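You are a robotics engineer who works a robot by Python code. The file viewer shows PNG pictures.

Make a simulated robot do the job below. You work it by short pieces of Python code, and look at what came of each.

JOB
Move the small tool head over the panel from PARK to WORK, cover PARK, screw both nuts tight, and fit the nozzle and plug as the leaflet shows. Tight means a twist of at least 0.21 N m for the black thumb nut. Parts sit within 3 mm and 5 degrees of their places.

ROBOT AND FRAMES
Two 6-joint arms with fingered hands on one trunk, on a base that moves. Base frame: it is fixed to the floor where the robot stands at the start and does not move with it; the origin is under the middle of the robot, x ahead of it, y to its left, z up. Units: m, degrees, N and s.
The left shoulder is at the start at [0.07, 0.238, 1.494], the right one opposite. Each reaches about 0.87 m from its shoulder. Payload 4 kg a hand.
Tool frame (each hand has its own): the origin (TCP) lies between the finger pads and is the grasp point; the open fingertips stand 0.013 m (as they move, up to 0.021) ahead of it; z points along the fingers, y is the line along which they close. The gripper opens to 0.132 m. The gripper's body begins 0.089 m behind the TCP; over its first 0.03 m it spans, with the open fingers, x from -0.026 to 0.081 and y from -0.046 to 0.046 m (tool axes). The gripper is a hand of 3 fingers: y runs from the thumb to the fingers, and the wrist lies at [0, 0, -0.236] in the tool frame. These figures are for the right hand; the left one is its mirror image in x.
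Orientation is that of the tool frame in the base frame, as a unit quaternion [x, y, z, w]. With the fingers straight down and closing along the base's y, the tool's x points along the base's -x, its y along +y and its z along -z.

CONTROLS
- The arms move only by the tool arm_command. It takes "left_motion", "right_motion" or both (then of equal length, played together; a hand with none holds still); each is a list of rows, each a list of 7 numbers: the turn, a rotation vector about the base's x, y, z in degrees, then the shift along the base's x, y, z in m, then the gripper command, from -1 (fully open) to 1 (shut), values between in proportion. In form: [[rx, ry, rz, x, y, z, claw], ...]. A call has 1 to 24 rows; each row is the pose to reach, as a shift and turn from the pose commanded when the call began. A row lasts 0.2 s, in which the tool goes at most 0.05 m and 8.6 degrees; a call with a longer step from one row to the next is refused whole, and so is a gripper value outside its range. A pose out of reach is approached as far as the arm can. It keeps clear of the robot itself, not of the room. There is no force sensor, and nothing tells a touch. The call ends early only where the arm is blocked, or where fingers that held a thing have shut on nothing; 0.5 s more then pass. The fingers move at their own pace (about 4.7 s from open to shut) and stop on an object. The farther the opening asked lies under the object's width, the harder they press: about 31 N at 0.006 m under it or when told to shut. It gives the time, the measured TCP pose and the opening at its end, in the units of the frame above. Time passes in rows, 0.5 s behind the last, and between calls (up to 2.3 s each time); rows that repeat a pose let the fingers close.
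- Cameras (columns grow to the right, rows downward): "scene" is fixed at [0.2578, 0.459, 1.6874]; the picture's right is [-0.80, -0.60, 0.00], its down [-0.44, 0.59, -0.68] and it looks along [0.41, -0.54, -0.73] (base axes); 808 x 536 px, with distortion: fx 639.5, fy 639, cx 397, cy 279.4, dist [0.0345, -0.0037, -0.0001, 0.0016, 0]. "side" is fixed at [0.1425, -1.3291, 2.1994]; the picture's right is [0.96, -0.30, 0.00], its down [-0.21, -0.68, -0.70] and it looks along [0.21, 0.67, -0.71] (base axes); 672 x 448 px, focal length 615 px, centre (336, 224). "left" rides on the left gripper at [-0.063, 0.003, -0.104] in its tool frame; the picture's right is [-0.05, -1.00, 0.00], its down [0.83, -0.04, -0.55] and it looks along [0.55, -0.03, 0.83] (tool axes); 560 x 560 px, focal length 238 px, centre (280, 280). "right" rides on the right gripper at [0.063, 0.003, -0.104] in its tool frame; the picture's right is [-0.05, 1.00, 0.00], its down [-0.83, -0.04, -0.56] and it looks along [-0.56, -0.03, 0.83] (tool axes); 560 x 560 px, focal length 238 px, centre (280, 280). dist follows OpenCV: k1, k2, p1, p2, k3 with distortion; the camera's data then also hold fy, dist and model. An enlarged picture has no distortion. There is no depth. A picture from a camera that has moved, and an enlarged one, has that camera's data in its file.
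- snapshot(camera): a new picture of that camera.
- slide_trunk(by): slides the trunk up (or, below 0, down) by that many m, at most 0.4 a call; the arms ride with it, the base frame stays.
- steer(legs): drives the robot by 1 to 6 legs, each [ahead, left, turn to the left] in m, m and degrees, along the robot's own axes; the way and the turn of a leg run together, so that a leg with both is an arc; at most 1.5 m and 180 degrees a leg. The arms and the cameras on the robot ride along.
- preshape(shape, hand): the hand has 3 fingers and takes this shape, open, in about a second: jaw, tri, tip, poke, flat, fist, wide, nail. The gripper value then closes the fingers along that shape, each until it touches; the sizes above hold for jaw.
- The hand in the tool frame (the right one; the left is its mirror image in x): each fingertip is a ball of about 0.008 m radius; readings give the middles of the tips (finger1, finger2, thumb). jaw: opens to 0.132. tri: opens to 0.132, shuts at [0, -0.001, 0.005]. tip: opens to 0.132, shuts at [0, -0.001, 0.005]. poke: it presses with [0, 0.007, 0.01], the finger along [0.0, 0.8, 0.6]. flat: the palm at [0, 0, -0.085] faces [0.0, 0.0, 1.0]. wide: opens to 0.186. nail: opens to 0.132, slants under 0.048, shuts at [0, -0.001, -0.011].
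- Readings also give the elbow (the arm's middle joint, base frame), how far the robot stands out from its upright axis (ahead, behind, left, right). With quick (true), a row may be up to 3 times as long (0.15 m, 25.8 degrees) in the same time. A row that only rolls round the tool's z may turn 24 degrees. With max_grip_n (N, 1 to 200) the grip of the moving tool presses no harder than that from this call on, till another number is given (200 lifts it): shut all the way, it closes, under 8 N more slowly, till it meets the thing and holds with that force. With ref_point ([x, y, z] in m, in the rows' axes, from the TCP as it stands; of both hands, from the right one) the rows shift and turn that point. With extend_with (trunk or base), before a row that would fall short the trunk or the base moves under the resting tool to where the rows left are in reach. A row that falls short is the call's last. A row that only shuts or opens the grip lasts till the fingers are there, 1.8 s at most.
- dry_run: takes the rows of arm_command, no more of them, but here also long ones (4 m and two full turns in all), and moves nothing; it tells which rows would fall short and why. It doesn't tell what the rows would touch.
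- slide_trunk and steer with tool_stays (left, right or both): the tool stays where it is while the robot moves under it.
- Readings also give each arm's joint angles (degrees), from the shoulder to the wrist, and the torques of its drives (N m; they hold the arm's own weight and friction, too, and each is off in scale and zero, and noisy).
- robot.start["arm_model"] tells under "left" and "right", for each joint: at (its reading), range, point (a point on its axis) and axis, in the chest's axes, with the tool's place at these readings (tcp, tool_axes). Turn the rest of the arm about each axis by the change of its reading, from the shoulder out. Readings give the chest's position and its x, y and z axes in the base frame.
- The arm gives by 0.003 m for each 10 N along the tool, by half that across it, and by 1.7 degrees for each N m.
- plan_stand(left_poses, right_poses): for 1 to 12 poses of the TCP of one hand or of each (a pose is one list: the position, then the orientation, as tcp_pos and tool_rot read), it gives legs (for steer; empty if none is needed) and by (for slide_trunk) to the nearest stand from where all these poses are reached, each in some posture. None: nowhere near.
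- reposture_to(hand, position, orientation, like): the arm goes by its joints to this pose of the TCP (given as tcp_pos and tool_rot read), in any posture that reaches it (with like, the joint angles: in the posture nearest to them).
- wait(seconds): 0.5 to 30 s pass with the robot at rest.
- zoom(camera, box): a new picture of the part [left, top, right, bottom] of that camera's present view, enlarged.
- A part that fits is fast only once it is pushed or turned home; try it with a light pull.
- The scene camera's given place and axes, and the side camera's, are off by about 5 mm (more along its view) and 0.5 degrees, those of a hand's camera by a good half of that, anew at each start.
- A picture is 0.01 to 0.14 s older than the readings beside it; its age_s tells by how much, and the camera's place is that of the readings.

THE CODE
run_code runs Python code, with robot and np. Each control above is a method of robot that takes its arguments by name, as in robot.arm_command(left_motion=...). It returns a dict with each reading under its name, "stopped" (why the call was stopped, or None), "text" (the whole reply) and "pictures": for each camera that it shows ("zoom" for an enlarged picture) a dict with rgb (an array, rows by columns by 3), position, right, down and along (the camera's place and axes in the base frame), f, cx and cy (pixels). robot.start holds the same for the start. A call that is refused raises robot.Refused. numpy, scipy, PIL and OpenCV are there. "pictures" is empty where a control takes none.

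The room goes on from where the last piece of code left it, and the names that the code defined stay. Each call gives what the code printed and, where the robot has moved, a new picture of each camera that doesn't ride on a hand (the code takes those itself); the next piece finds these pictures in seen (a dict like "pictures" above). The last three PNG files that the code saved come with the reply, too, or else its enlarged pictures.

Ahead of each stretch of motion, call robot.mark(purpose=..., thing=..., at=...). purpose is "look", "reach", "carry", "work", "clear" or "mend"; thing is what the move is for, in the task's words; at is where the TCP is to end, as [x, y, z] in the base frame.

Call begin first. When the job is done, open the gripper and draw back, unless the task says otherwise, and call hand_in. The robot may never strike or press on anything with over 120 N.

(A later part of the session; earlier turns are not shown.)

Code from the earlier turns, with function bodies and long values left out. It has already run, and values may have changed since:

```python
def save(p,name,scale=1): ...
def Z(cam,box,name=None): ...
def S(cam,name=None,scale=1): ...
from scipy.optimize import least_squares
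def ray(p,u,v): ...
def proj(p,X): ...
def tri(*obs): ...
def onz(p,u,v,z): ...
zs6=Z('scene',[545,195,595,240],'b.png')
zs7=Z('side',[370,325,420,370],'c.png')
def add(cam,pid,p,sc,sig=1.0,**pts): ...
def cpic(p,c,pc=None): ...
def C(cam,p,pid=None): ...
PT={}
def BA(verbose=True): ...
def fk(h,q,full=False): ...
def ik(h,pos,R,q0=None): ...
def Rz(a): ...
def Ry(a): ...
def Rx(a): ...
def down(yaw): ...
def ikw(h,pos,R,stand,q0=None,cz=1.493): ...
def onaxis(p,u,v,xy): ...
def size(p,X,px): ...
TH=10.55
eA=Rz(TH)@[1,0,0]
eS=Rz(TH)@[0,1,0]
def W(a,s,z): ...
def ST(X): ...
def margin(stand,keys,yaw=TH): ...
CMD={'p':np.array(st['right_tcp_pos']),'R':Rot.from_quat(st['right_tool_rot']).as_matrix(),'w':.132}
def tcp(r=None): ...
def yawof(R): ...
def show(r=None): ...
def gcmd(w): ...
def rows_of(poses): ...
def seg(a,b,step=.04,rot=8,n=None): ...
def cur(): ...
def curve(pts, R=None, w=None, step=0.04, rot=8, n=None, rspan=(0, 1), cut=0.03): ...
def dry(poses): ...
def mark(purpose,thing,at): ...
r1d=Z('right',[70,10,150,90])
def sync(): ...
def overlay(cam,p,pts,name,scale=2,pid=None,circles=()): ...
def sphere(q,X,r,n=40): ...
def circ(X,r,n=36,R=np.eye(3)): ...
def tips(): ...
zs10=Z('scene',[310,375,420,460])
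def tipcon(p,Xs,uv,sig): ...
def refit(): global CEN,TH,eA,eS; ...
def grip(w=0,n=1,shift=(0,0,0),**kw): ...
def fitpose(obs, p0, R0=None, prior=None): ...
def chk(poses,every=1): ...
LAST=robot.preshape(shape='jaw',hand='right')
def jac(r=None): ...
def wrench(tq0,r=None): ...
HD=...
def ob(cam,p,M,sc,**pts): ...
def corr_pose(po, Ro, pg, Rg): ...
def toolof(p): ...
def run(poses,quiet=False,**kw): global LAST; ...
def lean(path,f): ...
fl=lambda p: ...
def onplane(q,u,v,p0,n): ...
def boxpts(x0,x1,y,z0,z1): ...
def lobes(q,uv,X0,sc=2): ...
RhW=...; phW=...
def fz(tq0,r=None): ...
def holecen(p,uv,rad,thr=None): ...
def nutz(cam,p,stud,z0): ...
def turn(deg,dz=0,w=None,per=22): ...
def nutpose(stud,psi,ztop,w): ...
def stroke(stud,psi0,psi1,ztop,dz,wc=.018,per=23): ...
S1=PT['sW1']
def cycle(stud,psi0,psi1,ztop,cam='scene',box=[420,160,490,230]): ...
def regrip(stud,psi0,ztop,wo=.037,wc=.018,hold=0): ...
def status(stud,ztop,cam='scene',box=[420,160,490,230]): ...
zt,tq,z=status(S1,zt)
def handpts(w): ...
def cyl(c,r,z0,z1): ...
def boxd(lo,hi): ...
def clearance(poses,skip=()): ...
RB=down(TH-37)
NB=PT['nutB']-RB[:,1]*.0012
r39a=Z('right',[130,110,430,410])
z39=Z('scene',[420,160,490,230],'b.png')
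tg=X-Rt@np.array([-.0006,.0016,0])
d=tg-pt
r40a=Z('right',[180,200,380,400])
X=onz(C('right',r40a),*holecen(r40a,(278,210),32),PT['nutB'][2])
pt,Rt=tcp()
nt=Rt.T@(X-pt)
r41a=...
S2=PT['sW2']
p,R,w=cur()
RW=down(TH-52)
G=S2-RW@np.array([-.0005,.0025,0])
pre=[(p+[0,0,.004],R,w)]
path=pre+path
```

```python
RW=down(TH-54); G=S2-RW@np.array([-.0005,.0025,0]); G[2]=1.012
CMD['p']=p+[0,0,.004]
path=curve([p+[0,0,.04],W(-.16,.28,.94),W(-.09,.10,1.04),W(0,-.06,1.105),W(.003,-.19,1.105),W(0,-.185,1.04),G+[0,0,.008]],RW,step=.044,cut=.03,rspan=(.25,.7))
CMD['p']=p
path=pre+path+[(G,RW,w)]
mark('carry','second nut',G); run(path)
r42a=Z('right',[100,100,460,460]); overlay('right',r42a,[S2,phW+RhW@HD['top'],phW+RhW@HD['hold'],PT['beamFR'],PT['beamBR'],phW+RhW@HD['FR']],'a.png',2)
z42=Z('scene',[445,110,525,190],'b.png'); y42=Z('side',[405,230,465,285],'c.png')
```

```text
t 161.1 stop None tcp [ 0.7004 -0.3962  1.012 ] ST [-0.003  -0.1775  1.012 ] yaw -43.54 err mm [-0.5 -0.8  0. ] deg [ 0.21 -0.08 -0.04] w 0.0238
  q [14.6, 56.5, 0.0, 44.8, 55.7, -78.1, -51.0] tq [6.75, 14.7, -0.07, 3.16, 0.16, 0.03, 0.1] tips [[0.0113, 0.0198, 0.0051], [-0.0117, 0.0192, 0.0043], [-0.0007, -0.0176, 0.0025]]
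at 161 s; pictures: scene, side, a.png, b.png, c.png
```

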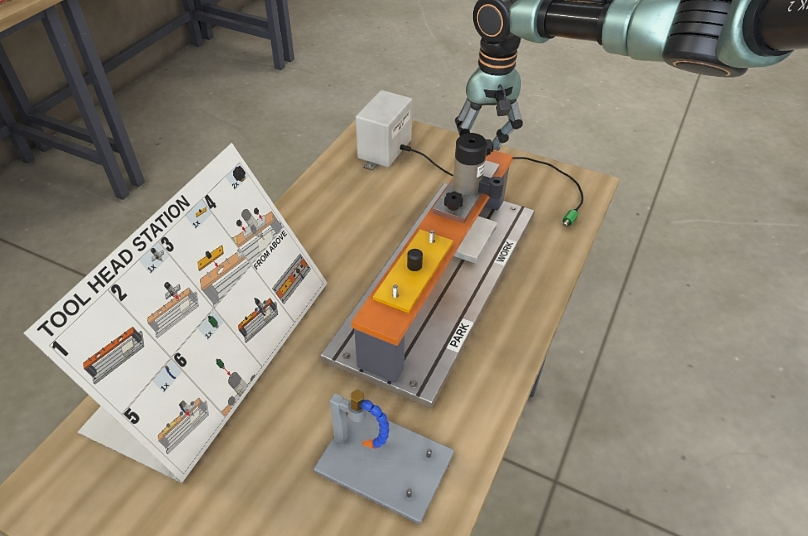

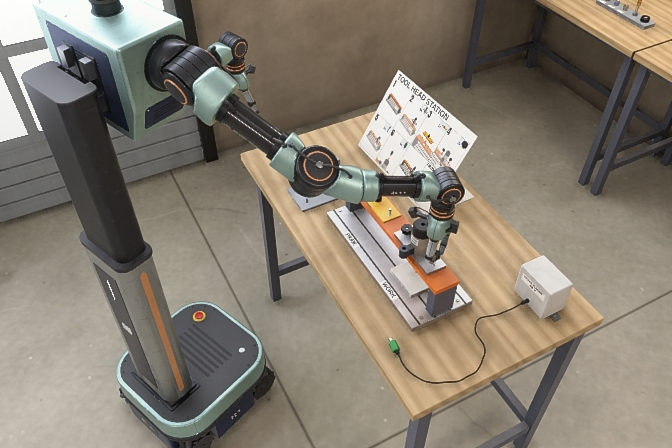

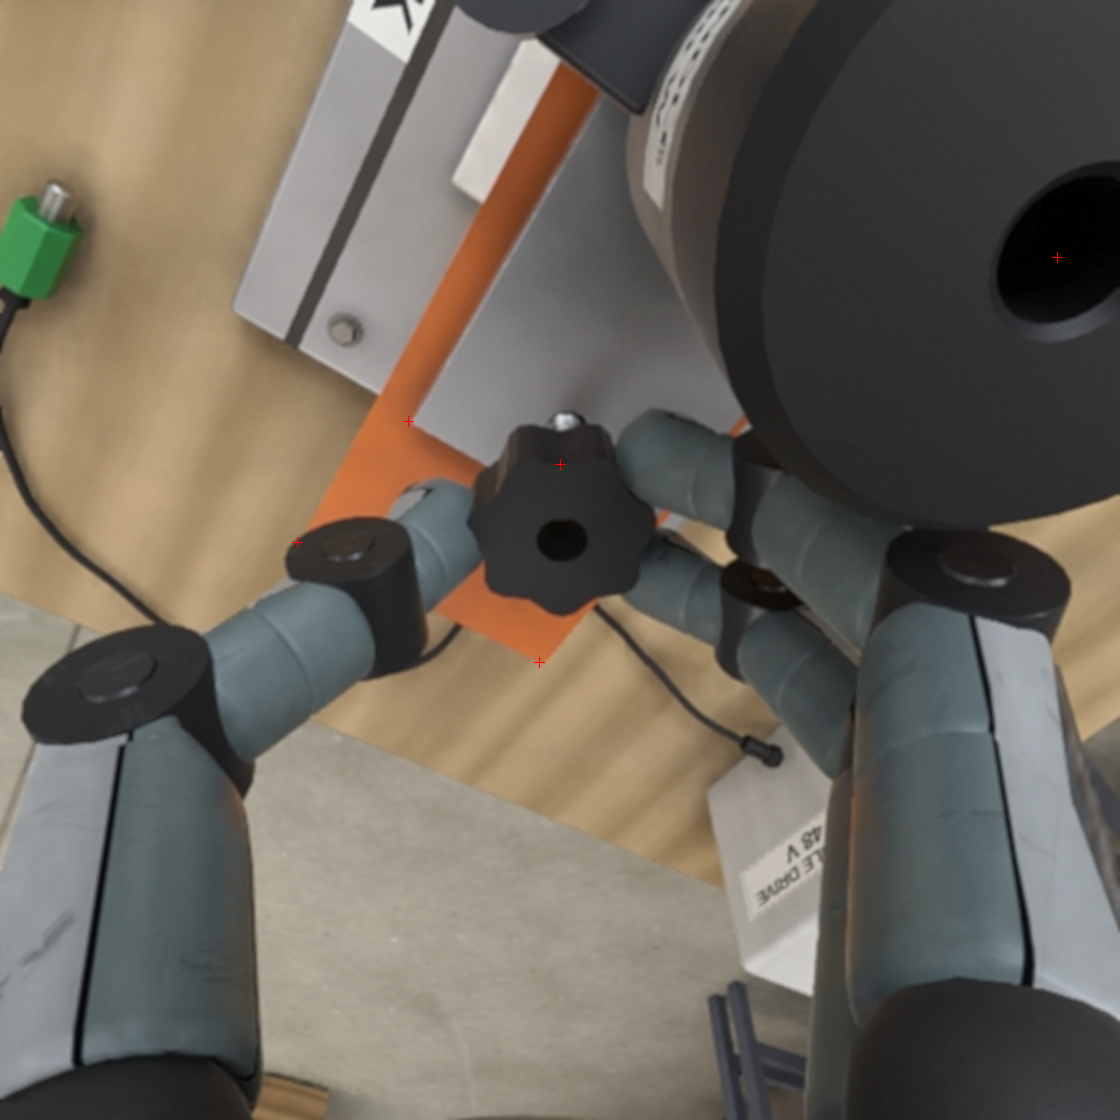

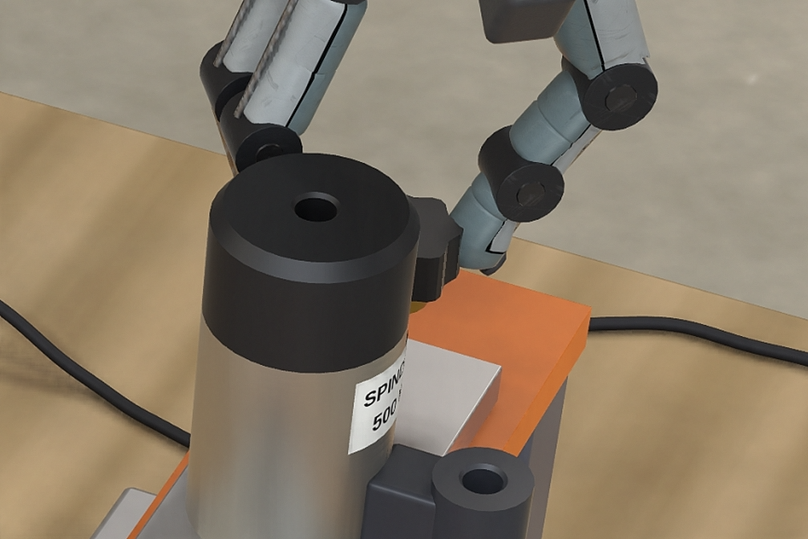

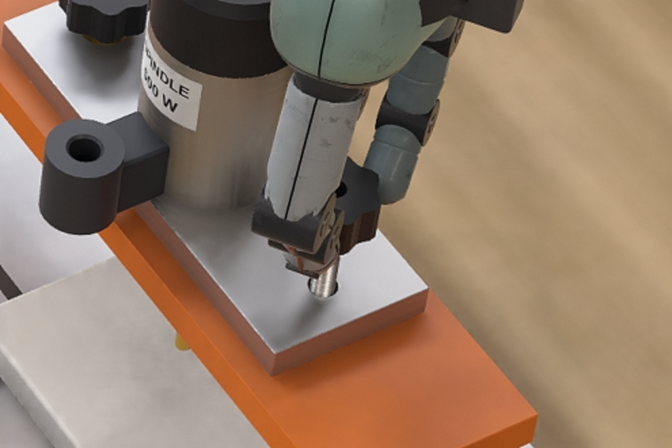

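```python
def localfix(p,obs,sc=2):
    q=C('right',p)
    def f(d):
        q2=dict(q); q2['position']=q['position']+d
        return np.concatenate([(proj(q2,X)-np.array(uv)/sc)/(0.5+.0004*q['f']/np.linalg.norm(X-q['position'])) for X,uv in obs]+[d/.0008])
    s=least_squares(f,np.zeros(3),x_scale=.001); print('local shift (a,s,z) mm',(Rz(-TH)@s.x*1000).round(1),s.fun.round(1)); return s.x
d=localfix(r42a,[(phW+RhW@HD['FR'],(410,421)),(PT['beamBR'],(543,663)),(PT['boltW'],(342,331)),(phW+RhW@HD['top'],(1075,252))])
pt,Rt=tcp(); q=C('right',r42a)
X=onplane(q,562/2,540/2,pt+Rt@[0,0,-.0025],Rt[:,2]); print(Rt.T@(X-pt),ST(X),ST(X+d),ST(S2))
print('stud base px',proj(q,S2-[0,0,.017]-d)*2,'side',proj(C('side',y42),[X+d,np.r_[S2[:2],X[2]]]))
r43=Z('right',[240,210,320,300]); overlay('right',r43,[],'a.png',1.5,circles=[circ(S2-[0,0,.017]-d,.004,16),circ(X,.0043,16)])
overlay('side',y42,[],None,4,circles=[circ(X+d,.0043,16),circ(X+d,.0162,40),circ(S2-[0,0,.017],.004,16)]).crop((1100,550,1700,1250)).save('b.png')
```

```text
local shift (a,s,z) mm [-0.4 -0.8 -0.5] [ 0.6  0.  -0.4 -0.3 -0.4  0.1 -0.4  0.1 -0.3 -1.  -0.6]
[ 0.0003  0.0036 -0.0025] [-0.0003 -0.1751  1.0145] [-0.0007 -0.1759  1.014 ] [-0.0001 -0.1757  0.9846]
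stud base px [563.2988 429.3906] side [[336.2594 191.923 ]
 [337.7571 189.9259]]
at 161 s; pictures: a.png, b.png
```

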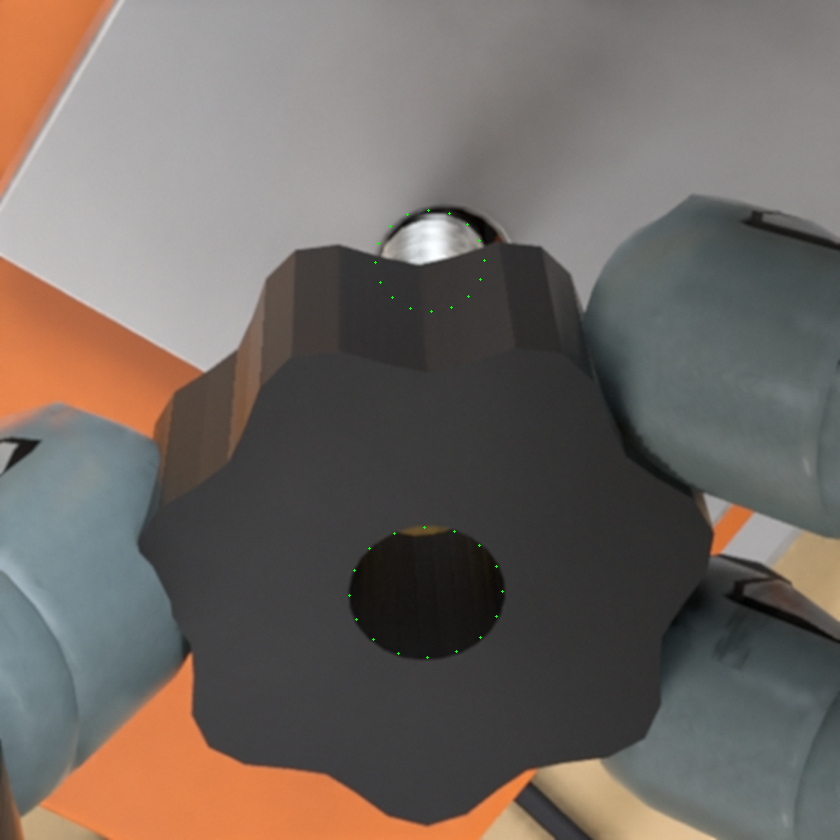

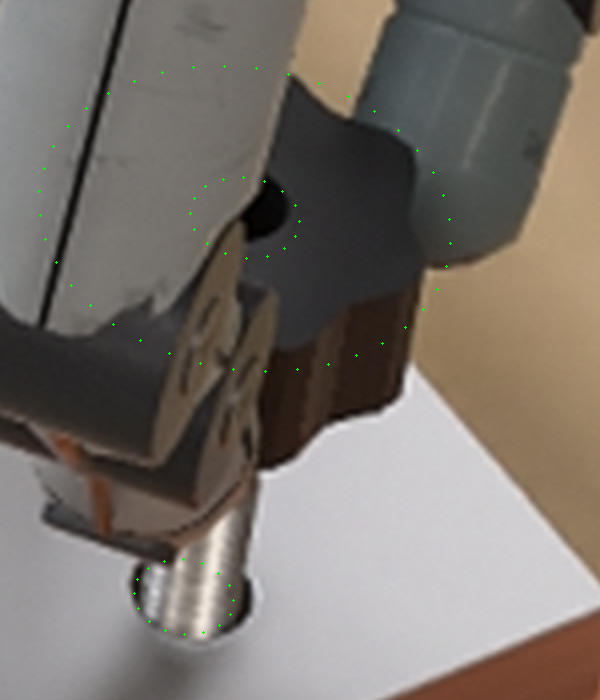

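```python
print(r42a['age_s'],z42['age_s'],y42['age_s'])
lb=lobes(C('right',r43),[(315,352),(545,348),(714,535),(655,725),(427,825),(200,735),(139,540)],X,sc=1.5)
pn,Rn=fitpose(lb+[(C('right',r43),(0,0,0),427/1.5,592/1.5)],X)
LP=[X+d+Rz(TH)@m for _,m,_,_ in lb]
overlay('scene',z42,LP+[x-[0,0,.0136] for x in LP]+[t+d for t in tips()]+[phW+RhW@HD['top'],phW+RhW@HD['FR']],None,4).crop((1100,600,2200,1550)).save('a.png')
overlay('side',y42,LP+[x-[0,0,.0136] for x in LP]+[phW+RhW@HD['FR'],phW+RhW@HD['BR']],None,4).crop((1000,550,1800,1500)).save('b.png')
```

```text
0.037 0.056 0.049
fit ST [-0.0002 -0.175   1.0142] rot(a,s,z) [-1.94  0.71 -0.54] rms 5.62 max 12.55
at 161 s; pictures: a.png, b.png
```

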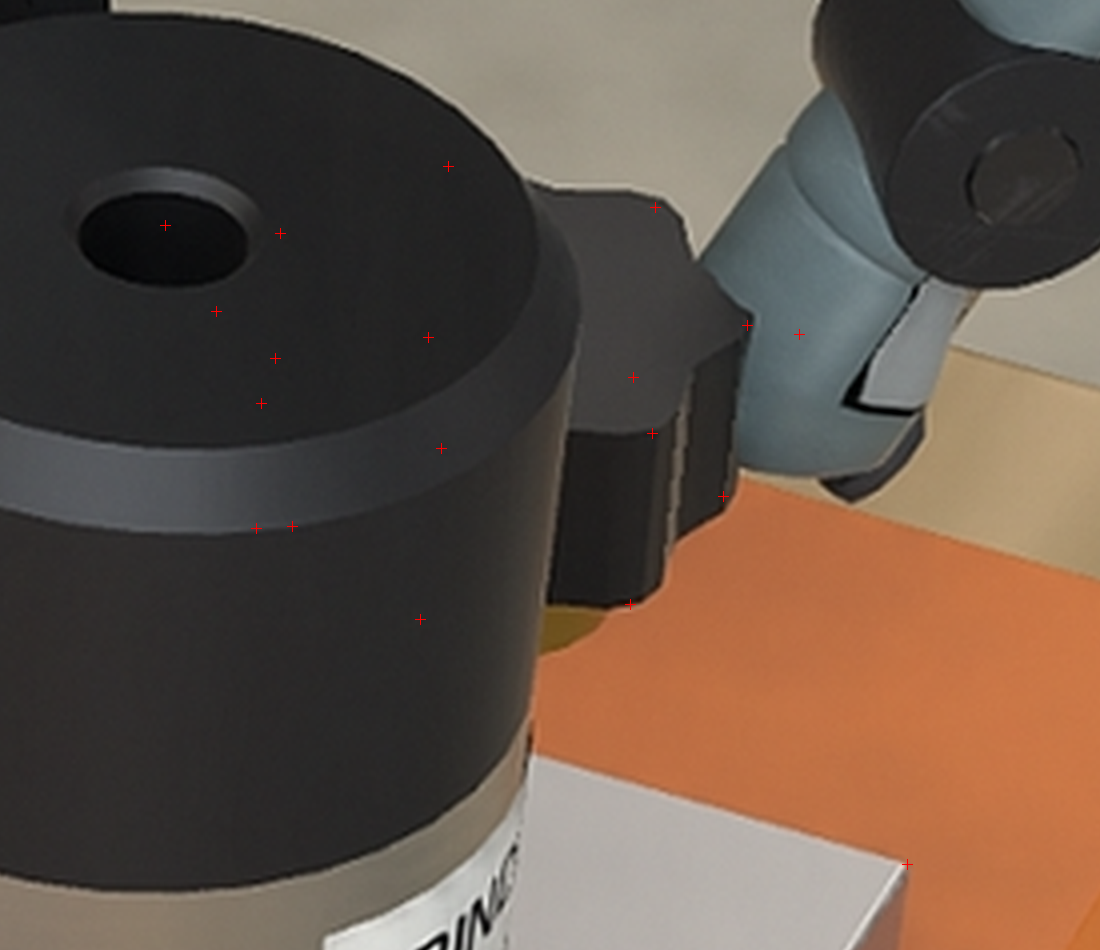

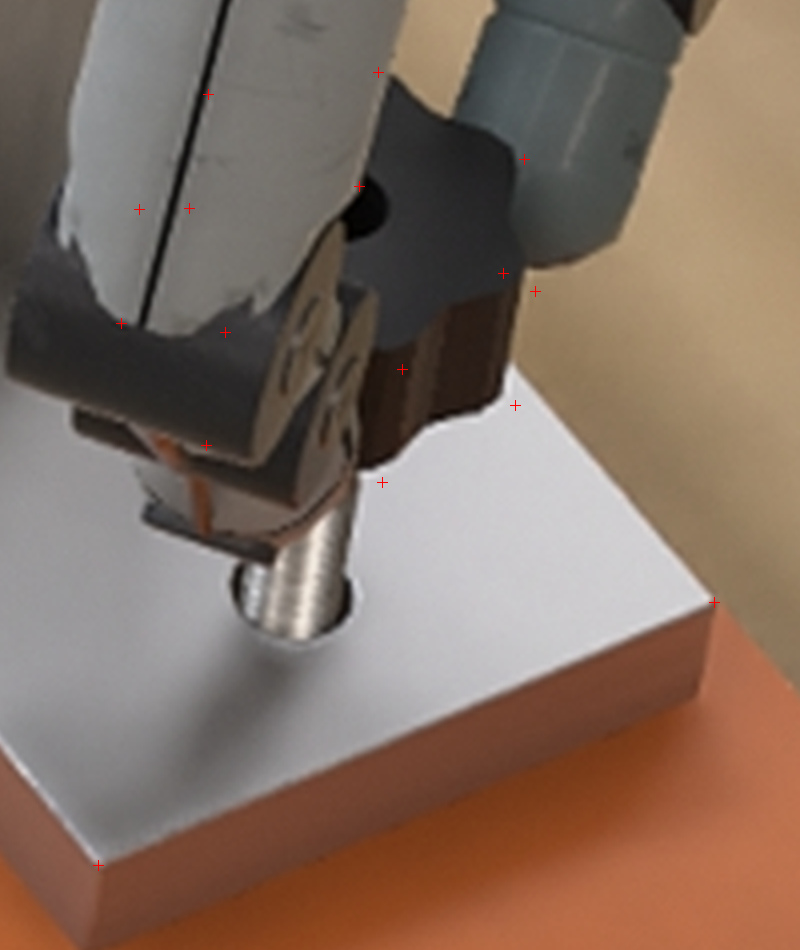

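```python
p,R,w=cur(); TQ0=LAST['right_joint torques']
p=p+.0011*eA-.0003*eS
mark('carry','second nut',p-[0,0,.021])
run([(p-[0,0,dd],R,w) for dd in (.003,.006,.008,.010,.012,.014)]); f=fz(TQ0); print(f)
r44=Z('right',[180,200,380,400]); uv=holecen(r44,(283,206),32); print(uv,holecen(r41a,(283,206),32))
if f>-3.5 and np.linalg.norm(uv-holecen(r41a,(283,206),32))<5:
    run([(p-[0,0,dd],R,w) for dd in (.0165,.019,.021)]); print(fz(TQ0))
r45=Z('right',[180,200,380,400]); save(r45,'a.png',1.5); print(holecen(r45,(283,206),32))
y45=Z('side',[405,230,465,285],'b.png')
```

```text
t 162.6 stop None tcp [ 0.7004 -0.3957  0.9989] ST [-0.003  -0.177   0.9989] yaw -43.54 err mm [-1.7 -0.2  0.9] deg [ 0.32 -0.13 -0.04] w 0.0241
  q [17.2, 54.7, 0.0, 40.7, 53.4, -76.6, -53.3] tq [6.28, 13.4, 0.12, 3.04, 0.12, -0.41, 0.06] tips [[0.0119, 0.0187, 0.0049], [-0.012, 0.0188, 0.0038], [-0.0002, -0.0188, 0.0031]]
-2.3
[281.49   206.3334] [283.3518 206.141 ]
t 163.8 stop None tcp [ 0.7018 -0.3959  0.9924] ST [-0.0016 -0.1774  0.9924] yaw -43.54 err mm [-0.3 -0.4  1.4] deg [ 0.34 -0.38 -0.04] w 0.0244
  q [18.7, 53.7, 0.0, 38.3, 52.3, -75.6, -54.6] tq [6.56, 13.27, 0.1, 1.98, -0.24, -0.67, -0.02] tips [[0.0121, 0.0188, 0.0044], [-0.012, 0.0188, 0.0038], [-0.0002, -0.0188, 0.0031]]
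-2.8
[280.531  207.1156]
at 164 s; pictures: scene, side, a.png, b.png
```

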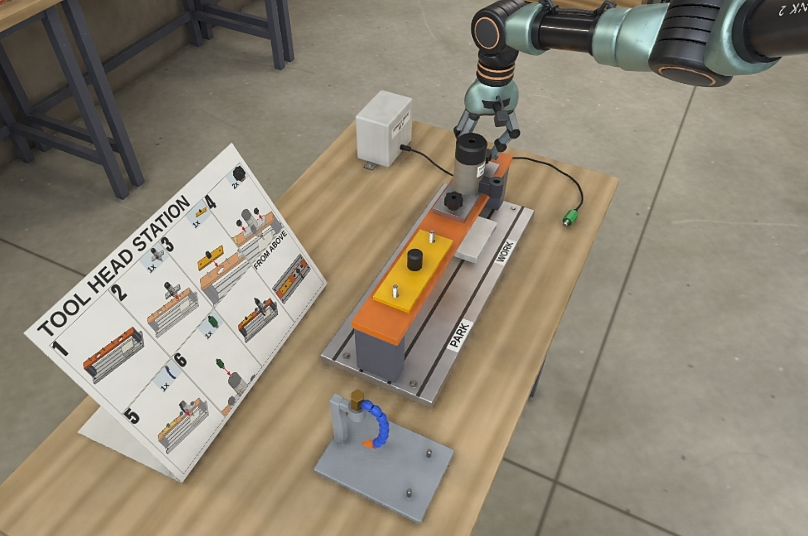

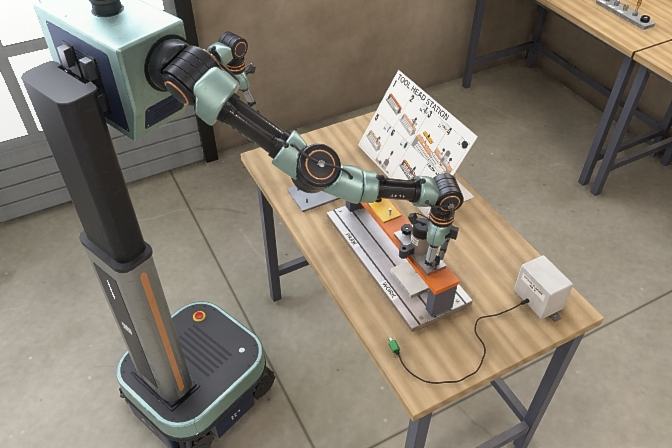

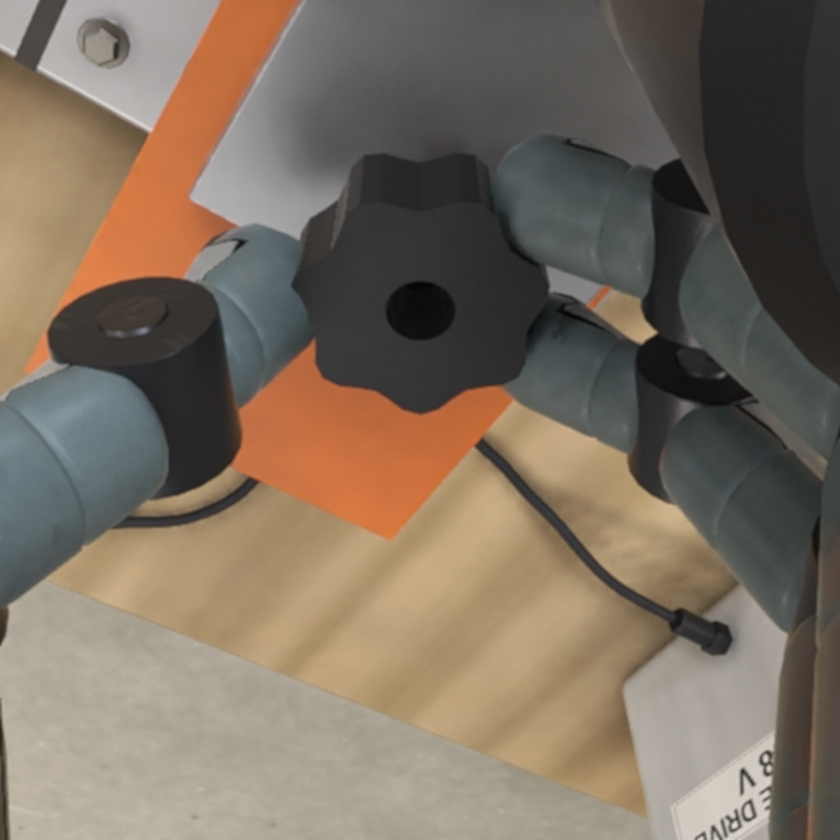

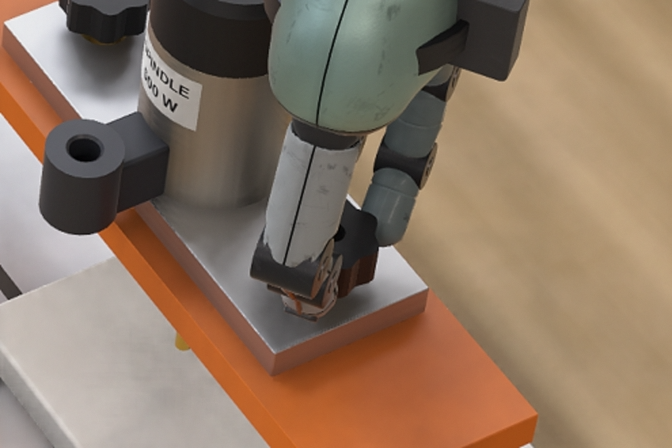

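```python
NT=np.array([-.0002,.0022,0])
p,R,w=cur(); CMD['p']=p-[0,0,.001]; path=[cur()]+turn(-86,-.0005); CMD['p']=p
clearance(path)
mark('work','second nut',path[-1][0]); run(path)
B2=[405,230,465,285]
zt,tq,z=status(S2,.9946,'side',B2); save(z,'b.png',1.5)
r46=Z('right',[180,200,380,400]); save(r46,'a.png',1.2)
```

```text
{'head': (5.0, 4), 'beam': (8.5, 4)}
t 165.3 stop None tcp [ 0.7009 -0.3933  0.9913] ST [-0.002  -0.1747  0.9913] yaw -129.59 err mm [-1.2 -0.8  1.8] deg [-0.16 -0.2  -0.09] w 0.0245
  q [18.5, 53.4, 0.0, 39.1, 51.5, -75.9, 32.4] tq [6.01, 12.63, 0.27, 2.28, 0.14, -0.52, 0.12] tips [[0.0121, 0.0188, 0.0044], [-0.012, 0.0188, 0.0038], [-0.0002, -0.0188, 0.0031]]
t 165.3 psi -140 nut (np.float64(0.9942), np.float64(0.5), array([331.9, 232.6])) tq [0.14, -0.52, 0.12] fz -4.0 yawerr -0.09 err [-1.2 -0.8  1.8] w 0.0245
at 165 s; pictures: scene, side, b.png, a.png
```

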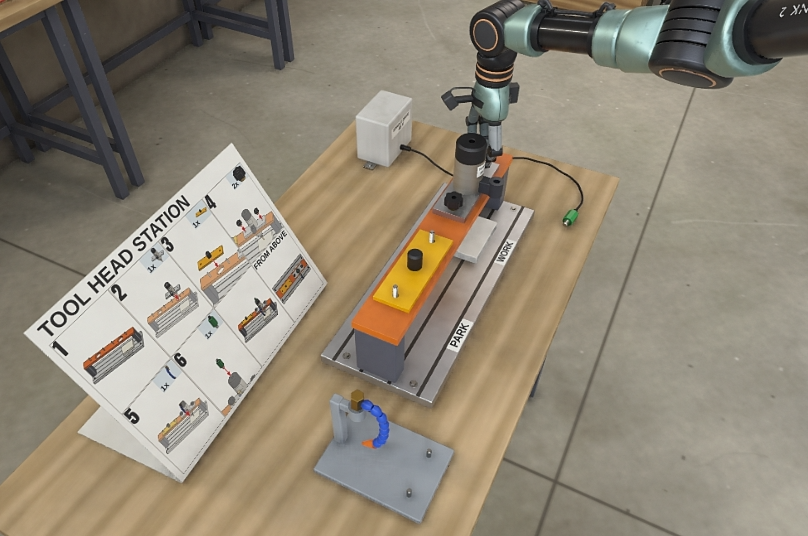

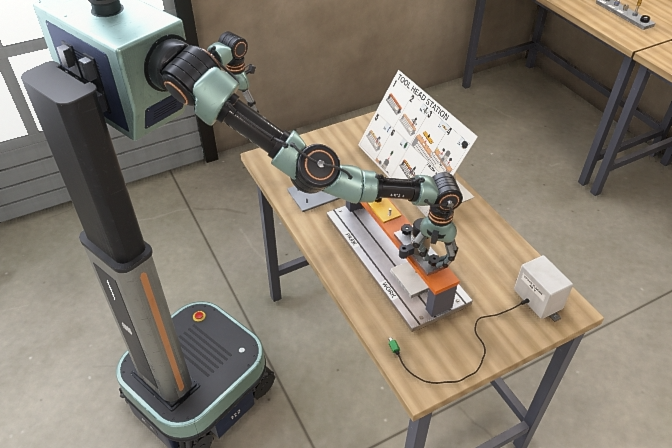

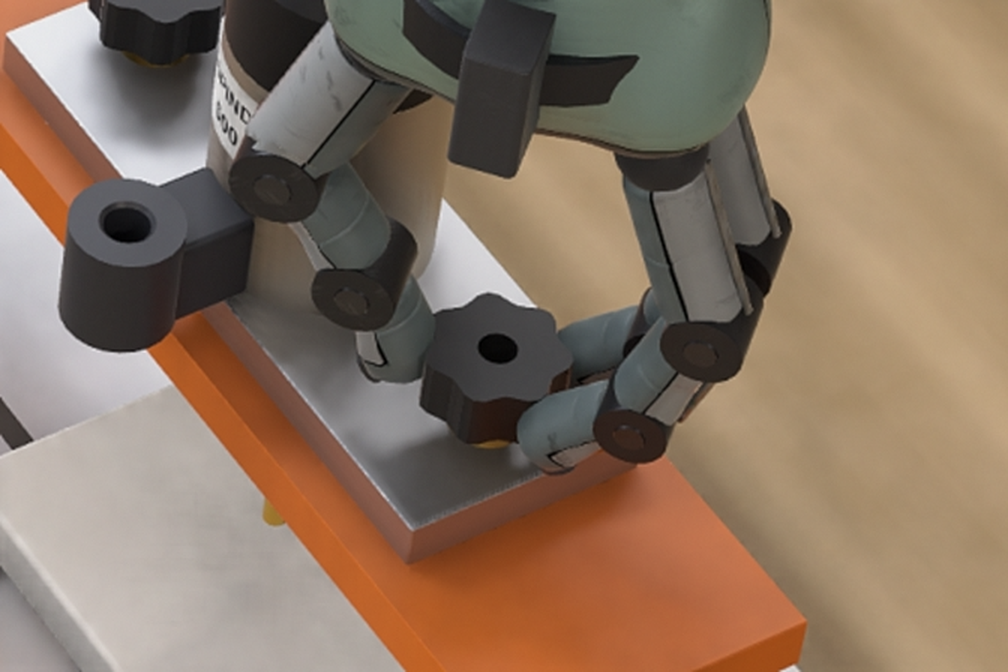

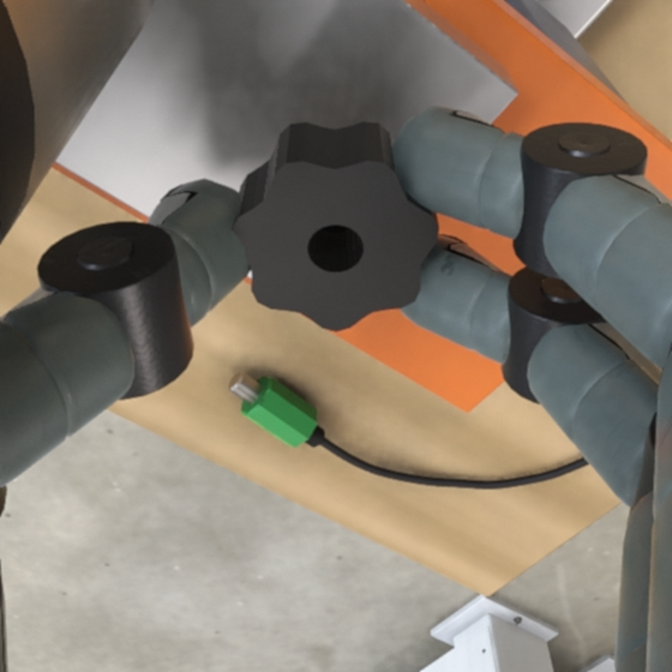

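```python
NT=np.array([-.0003,.0016,0]); FREE=np.array([-.0006,-.0003,.0003])
clearance(regrip(S2,-52,.9946)+stroke(S2,-52,-141,.9946,-.0003))
TOT=86; ZB=.0004
for i in range(4):
    z0=zt; zt,tq,z=cycle(S2,-52,-141,zt+ZB,'side',B2); TOT+=89
    if tq>.22 or z0-zt<.0001: break
save(z,'b.png'); r47=Z('right',[180,200,380,400]); save(r47,'a.png',1.2)
```

```text
{'head': (3.5, 4), 'brk': (18.4, 0), 'beam': (8.5, 0)}
Traceback (most recent call last):
  File "code76", line 5, in <module>
    z0=zt; zt,tq,z=cycle(S2,-52,-141,zt+ZB,'side',B2); TOT+=89
                   ~~~~~^^^^^^^^^^^^^^^^^^^^^^^^^^^^^
  File "code63", line 3, in cycle
    run(regrip(stud,psi0,ztop)+stroke(stud,psi0,psi1,ztop,-.0003),quiet=True)
    ~~~^^^^^^^^^^^^^^^^^^^^^^^^^^^^^^^^^^^^^^^^^^^^^^^^^^^^^^^^^^^^^^^^^^^^^^
  File "code50", line 5, in run
    r=robot.arm_command(right_motion=rows_of(ch),**kw); LAST=r
Refused: row 2 steps farther than a row can; nothing moved
at 165 s; pictures: scene, side
```

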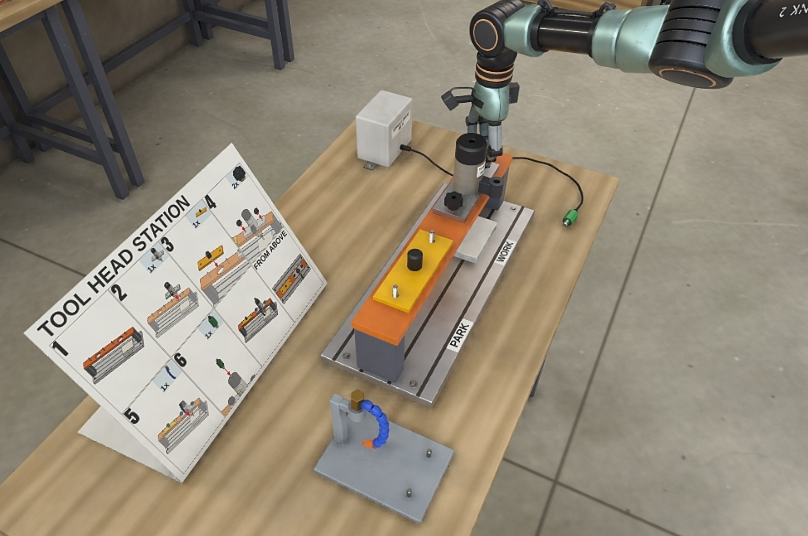

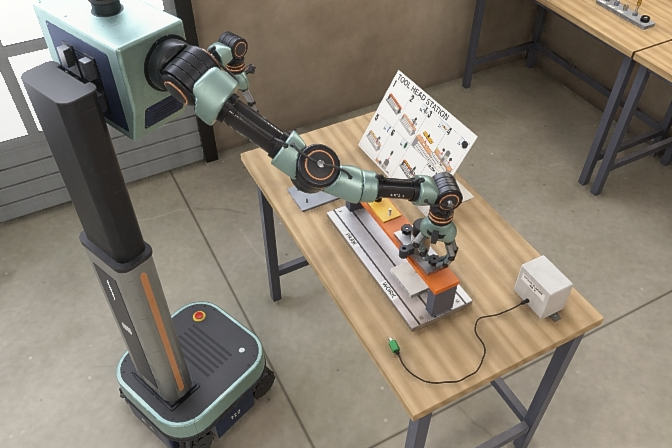

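```python
def regrip(stud,psi0,ztop,wo=.037,wc=.018,hold=0):
    psi=(yawof(CMD['R'])-TH); n=int(np.ceil(abs(psi0-psi)/23)); p,R,_=cur()
    e=p-nutpose(stud,psi,ztop,wo)[0]; out=[(p,R,wo)]
    for i in range(1,n+1):
        a,b,c=nutpose(stud,psi+(psi0-psi)*i/n,ztop,wo); out.append((a+e*(1-i/n),b,c))
    return out+[nutpose(stud,psi0,ztop,wc)]*(1+hold)
for i in range(4):
    z0=zt; zt,tq,z=cycle(S2,-52,-141,zt+ZB,'side',B2); TOT+=89
    if tq>.22 or z0-zt<.0001: break
save(z,'b.png'); r47=Z('right',[180,200,380,400]); save(r47,'a.png',1.2)
```

```text
t 169.6 nut (np.float64(0.994), np.float64(0.4), array([331.6, 233.1])) tq [0.04, -0.47, 0.06] fz -1.0 yawerr -0.32 err [1.  0.9 0.4] w 0.0243
t 174.1 nut (np.float64(0.9936), np.float64(0.4), array([331.6, 233.8])) tq [-0.19, -0.44, 0.09] fz -1.7 yawerr -0.22 err [0.9 1.3 0.3] w 0.0235
t 178.4 nut (np.float64(0.9933), np.float64(0.4), array([331.5, 234.5])) tq [-0.42, -0.09, 0.11] fz 0.7 yawerr 0.14 err [-0.9  0.5 -0.2] w 0.0241
t 182.9 nut (np.float64(0.993), np.float64(0.4), array([331.3, 235.1])) tq [-0.38, -0.32, 0.03] fz -0.7 yawerr -0.22 err [-0.3  0.4  0. ] w 0.0248
at 183 s; pictures: scene, side, b.png, a.png
```

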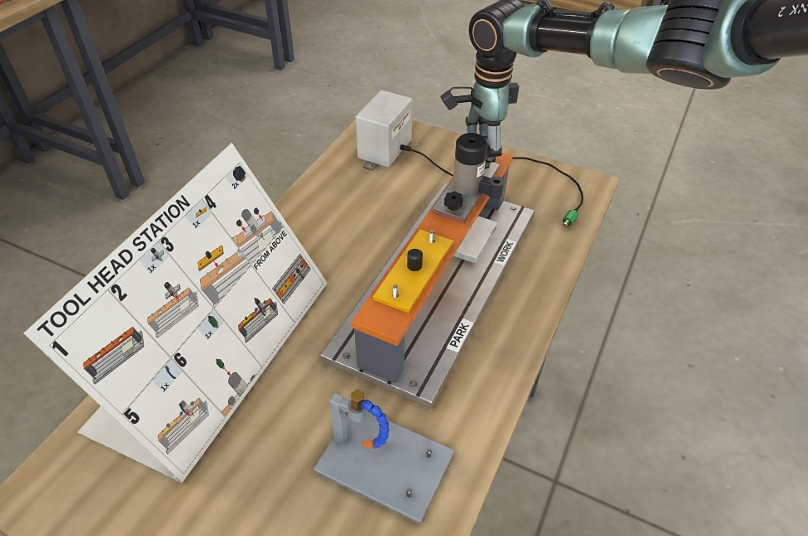

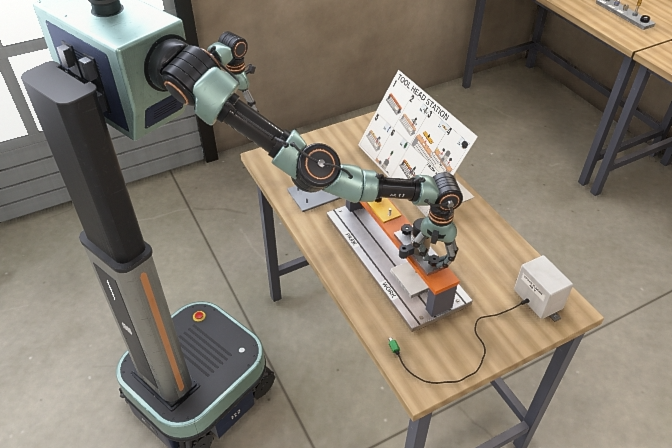

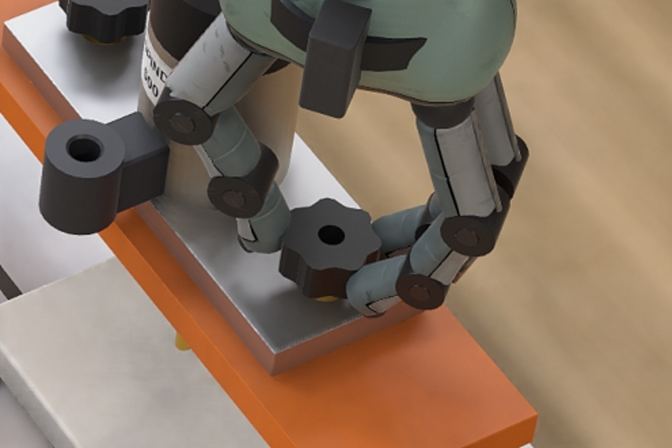

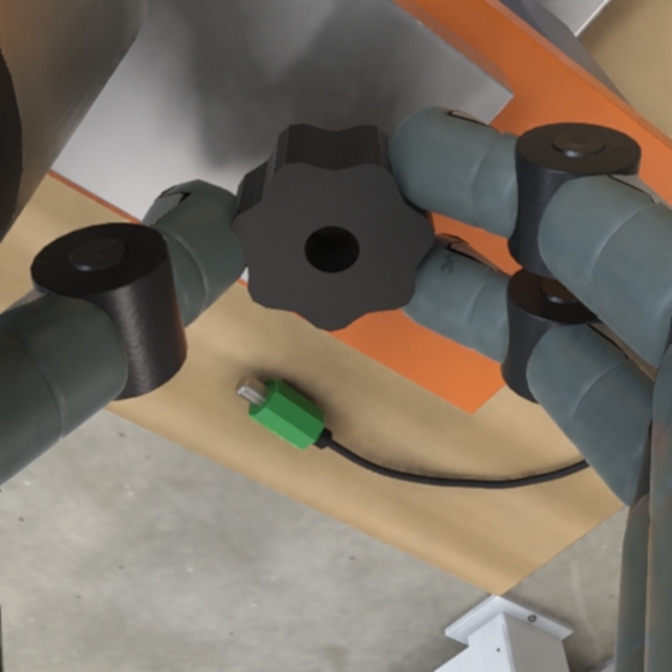

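```python
for i in range(11):
    z0=zt; zt,tq,z=cycle(S2,-52,-141,zt+ZB,'side',B2); TOT+=89
    if tq>.22 or z0-zt<.0001 or zt+ZB<=.99015: break
print(TOT)
save(z,'b.png'); r47=Z('right',[180,200,380,400]); save(r47,'a.png',1.2)
```

```text
t 187.4 nut (np.float64(0.9927), np.float64(0.5), array([331.3, 235.7])) tq [-0.17, 0.27, 0.0] fz 1.1 yawerr 0.19 err [ 0.5 -0.  -0.8] w 0.0238
t 191.8 nut (np.float64(0.9924), np.float64(0.4), array([331.1, 236.4])) tq [-0.27, 0.09, 0.1] fz 3.0 yawerr 0.29 err [ 0.4  0.1 -0.7] w 0.0253
t 196.3 nut (np.float64(0.9921), np.float64(0.4), array([331., 237.])) tq [-0.56, -0.03, 0.09] fz 0.6 yawerr 0.04 err [-0.6 -0.5  0.3] w 0.0252
t 200.4 nut (np.float64(0.9918), np.float64(0.4), array([330.9, 237.7])) tq [-0.38, -0.19, 0.05] fz 0.7 yawerr -0.07 err [-0.3 -0.5  0.6] w 0.0244
t 204.8 nut (np.float64(0.9914), np.float64(0.4), array([330.7, 238.3])) tq [-0.71, 0.03, 0.11] fz 2.0 yawerr 0.04 err [-0.4 -0.2 -0.1] w 0.0232
t 209.1 nut (np.float64(0.9912), np.float64(0.4), array([330.6, 238.9])) tq [-0.72, 0.23, 0.13] fz 3.4 yawerr 0.29 err [ 0.1 -0.  -1.2] w 0.0249
t 213.6 nut (np.float64(0.9908), np.float64(0.4), array([330.5, 239.6])) tq [-0.36, 0.31, 0.01] fz 3.4 yawerr -0.22 err [-0.4 -0.4 -0.9] w 0.0247
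t 218.1 nut (np.float64(0.9905), np.float64(0.4), array([330.4, 240.3])) tq [-0.3, 0.36, 0.07] fz 1.1 yawerr 0.14 err [ 0.  -0.3 -0.3] w 0.0238
t 222.5 nut (np.float64(0.9902), np.float64(0.4), array([330.3, 240.8])) tq [-0.14, -0.35, 0.07] fz 2.3 yawerr 0.04 err [-0.7  0.7  0.6] w 0.0242
t 226.9 nut (np.float64(0.9899), np.float64(0.4), array([330.2, 241.5])) tq [-0.68, 0.14, 0.03] fz 1.2 yawerr 0.29 err [-0.9  0.3  0.9] w 0.0229
t 231.2 nut (np.float64(0.9896), np.float64(0.5), array([330.2, 242.2])) tq [-0.61, -0.06, 0.11] fz 1.2 yawerr -0.07 err [-0.9  0.7  0.7] w 0.0226
1421
at 231 s; pictures: scene, side, b.png, a.png
```

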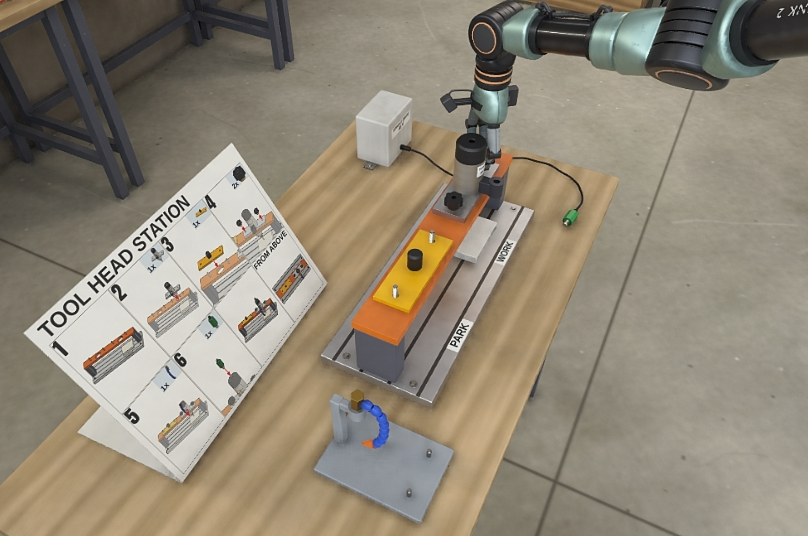

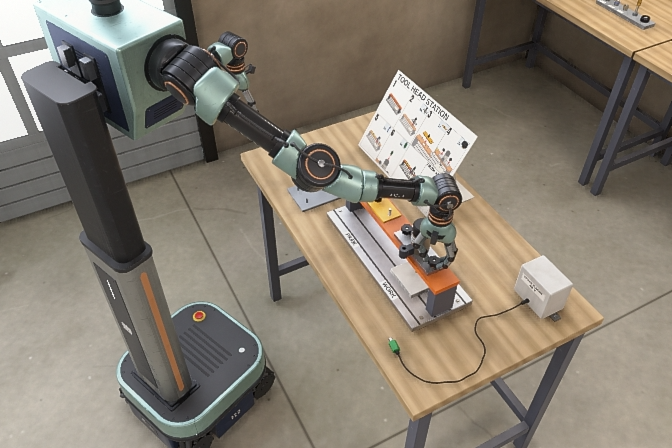

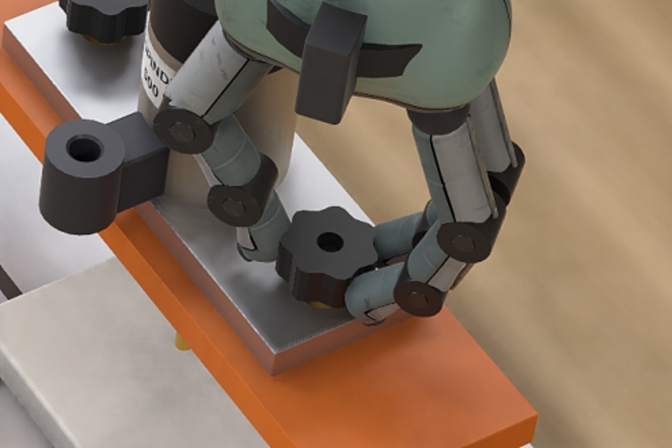

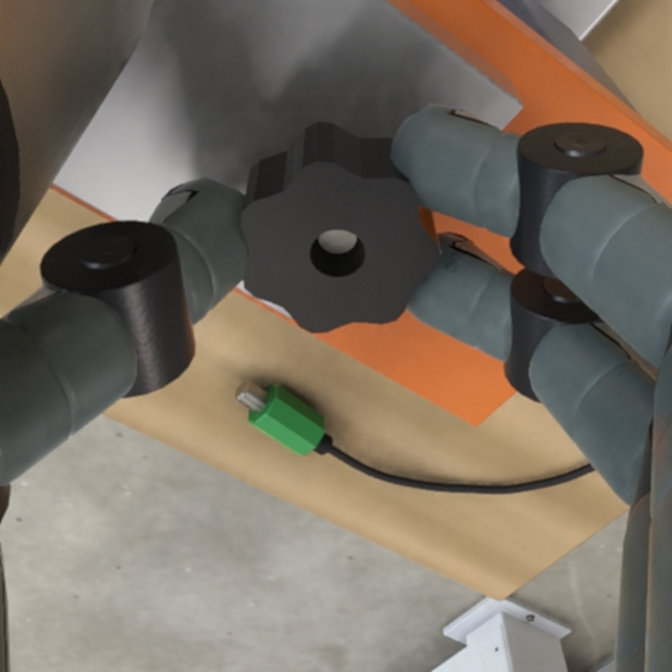

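```python
psi=-102
run(regrip(S2,-52,zt+ZB,hold=1)+stroke(S2,-52,psi,zt+ZB,-.0001),quiet=True); _,tq,z=status(S2,zt,'side',B2)
while tq<.40 and psi>-141:
    st_=20 if tq<.18 else float(np.clip((.46-tq)/.014,4,20))
    nx=max(psi-st_,-142)
    run(stroke(S2,psi,nx,zt+ZB-.0002,0,per=8),quiet=True); psi=nx; _,tq,z=status(S2,zt,'side',B2)
save(z,'b.png'); r48=Z('right',[180,200,380,400]); save(r48,'a.png',1.2)
```

```text
t 235.7 psi -102 nut (np.float64(0.9894), np.float64(0.4), array([330. , 242.5])) tq [-0.35, 0.48, 0.16] fz 2.1 yawerr 0.04 err [-1.2  1.2 -0.1] w 0.0235
t 236.8 psi -122 nut (np.float64(0.9894), np.float64(0.4), array([330. , 242.5])) tq [-0.6, 0.56, 0.41] fz 3.3 yawerr 0.40 err [-0.2  0.2  0.4] w 0.0235
at 237 s; pictures: scene, side, b.png, a.png
```

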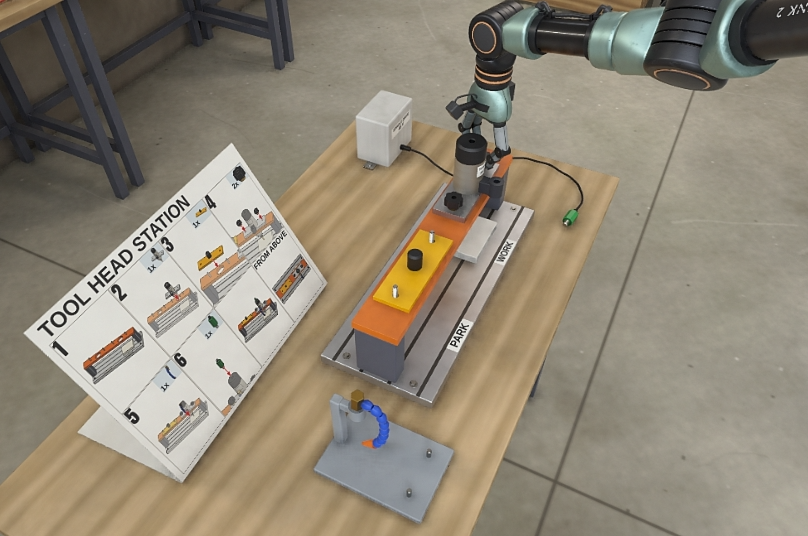

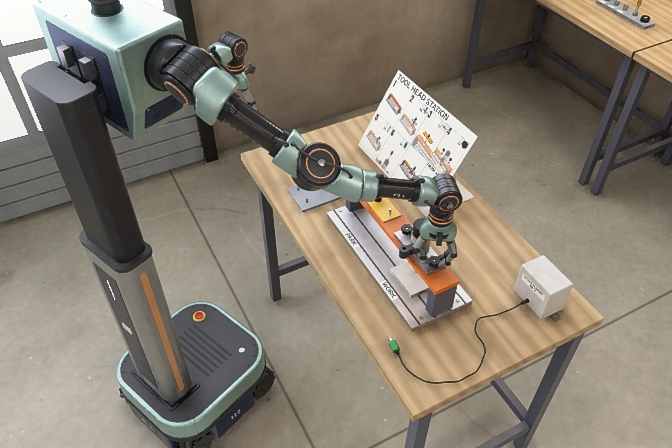

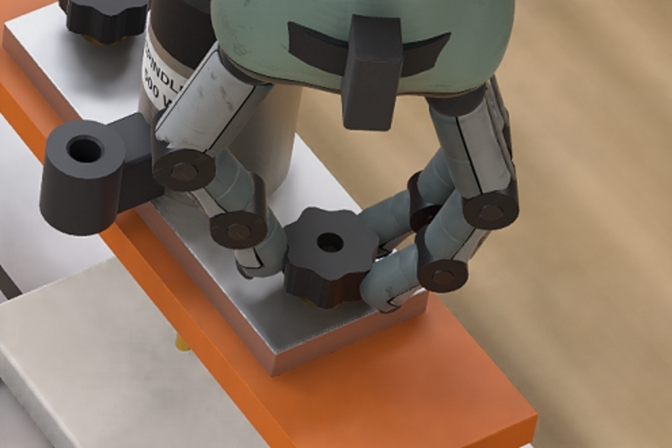

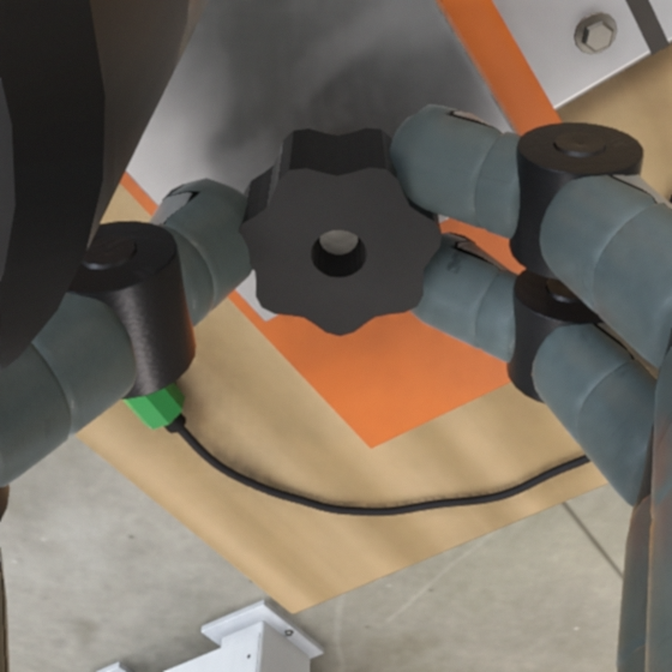

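```python
run(stroke(S2,psi,psi-5,zt+ZB-.0002,0,per=8),quiet=True); psi-=5; _,tq,z=status(S2,zt,'side',B2)
for uv in ((627,288),(712,343),(765,412)):
    print(ST(onplane(C('scene',zs10),uv[0]/1.5,uv[1]/1.5,PT['hex0'],eS))-ST(PT['hex0']))
save(r1d,'a.png',2); save(zs6,'b.png',1.5); save(zs7,'c.png',1.5)
```

```text
t 237.4 psi -127 nut (np.float64(0.9894), np.float64(0.4), array([330. , 242.6])) tq [-0.63, 0.77, 0.34] fz 4.4 yawerr 0.51 err [-0.1  0.4  0.5] w 0.0237
[-0.0144  0.     -0.0135]
[-0.0275  0.     -0.0181]
[-0.0355  0.     -0.0303]
at 237 s; pictures: scene, side, a.png, b.png, c.png
```

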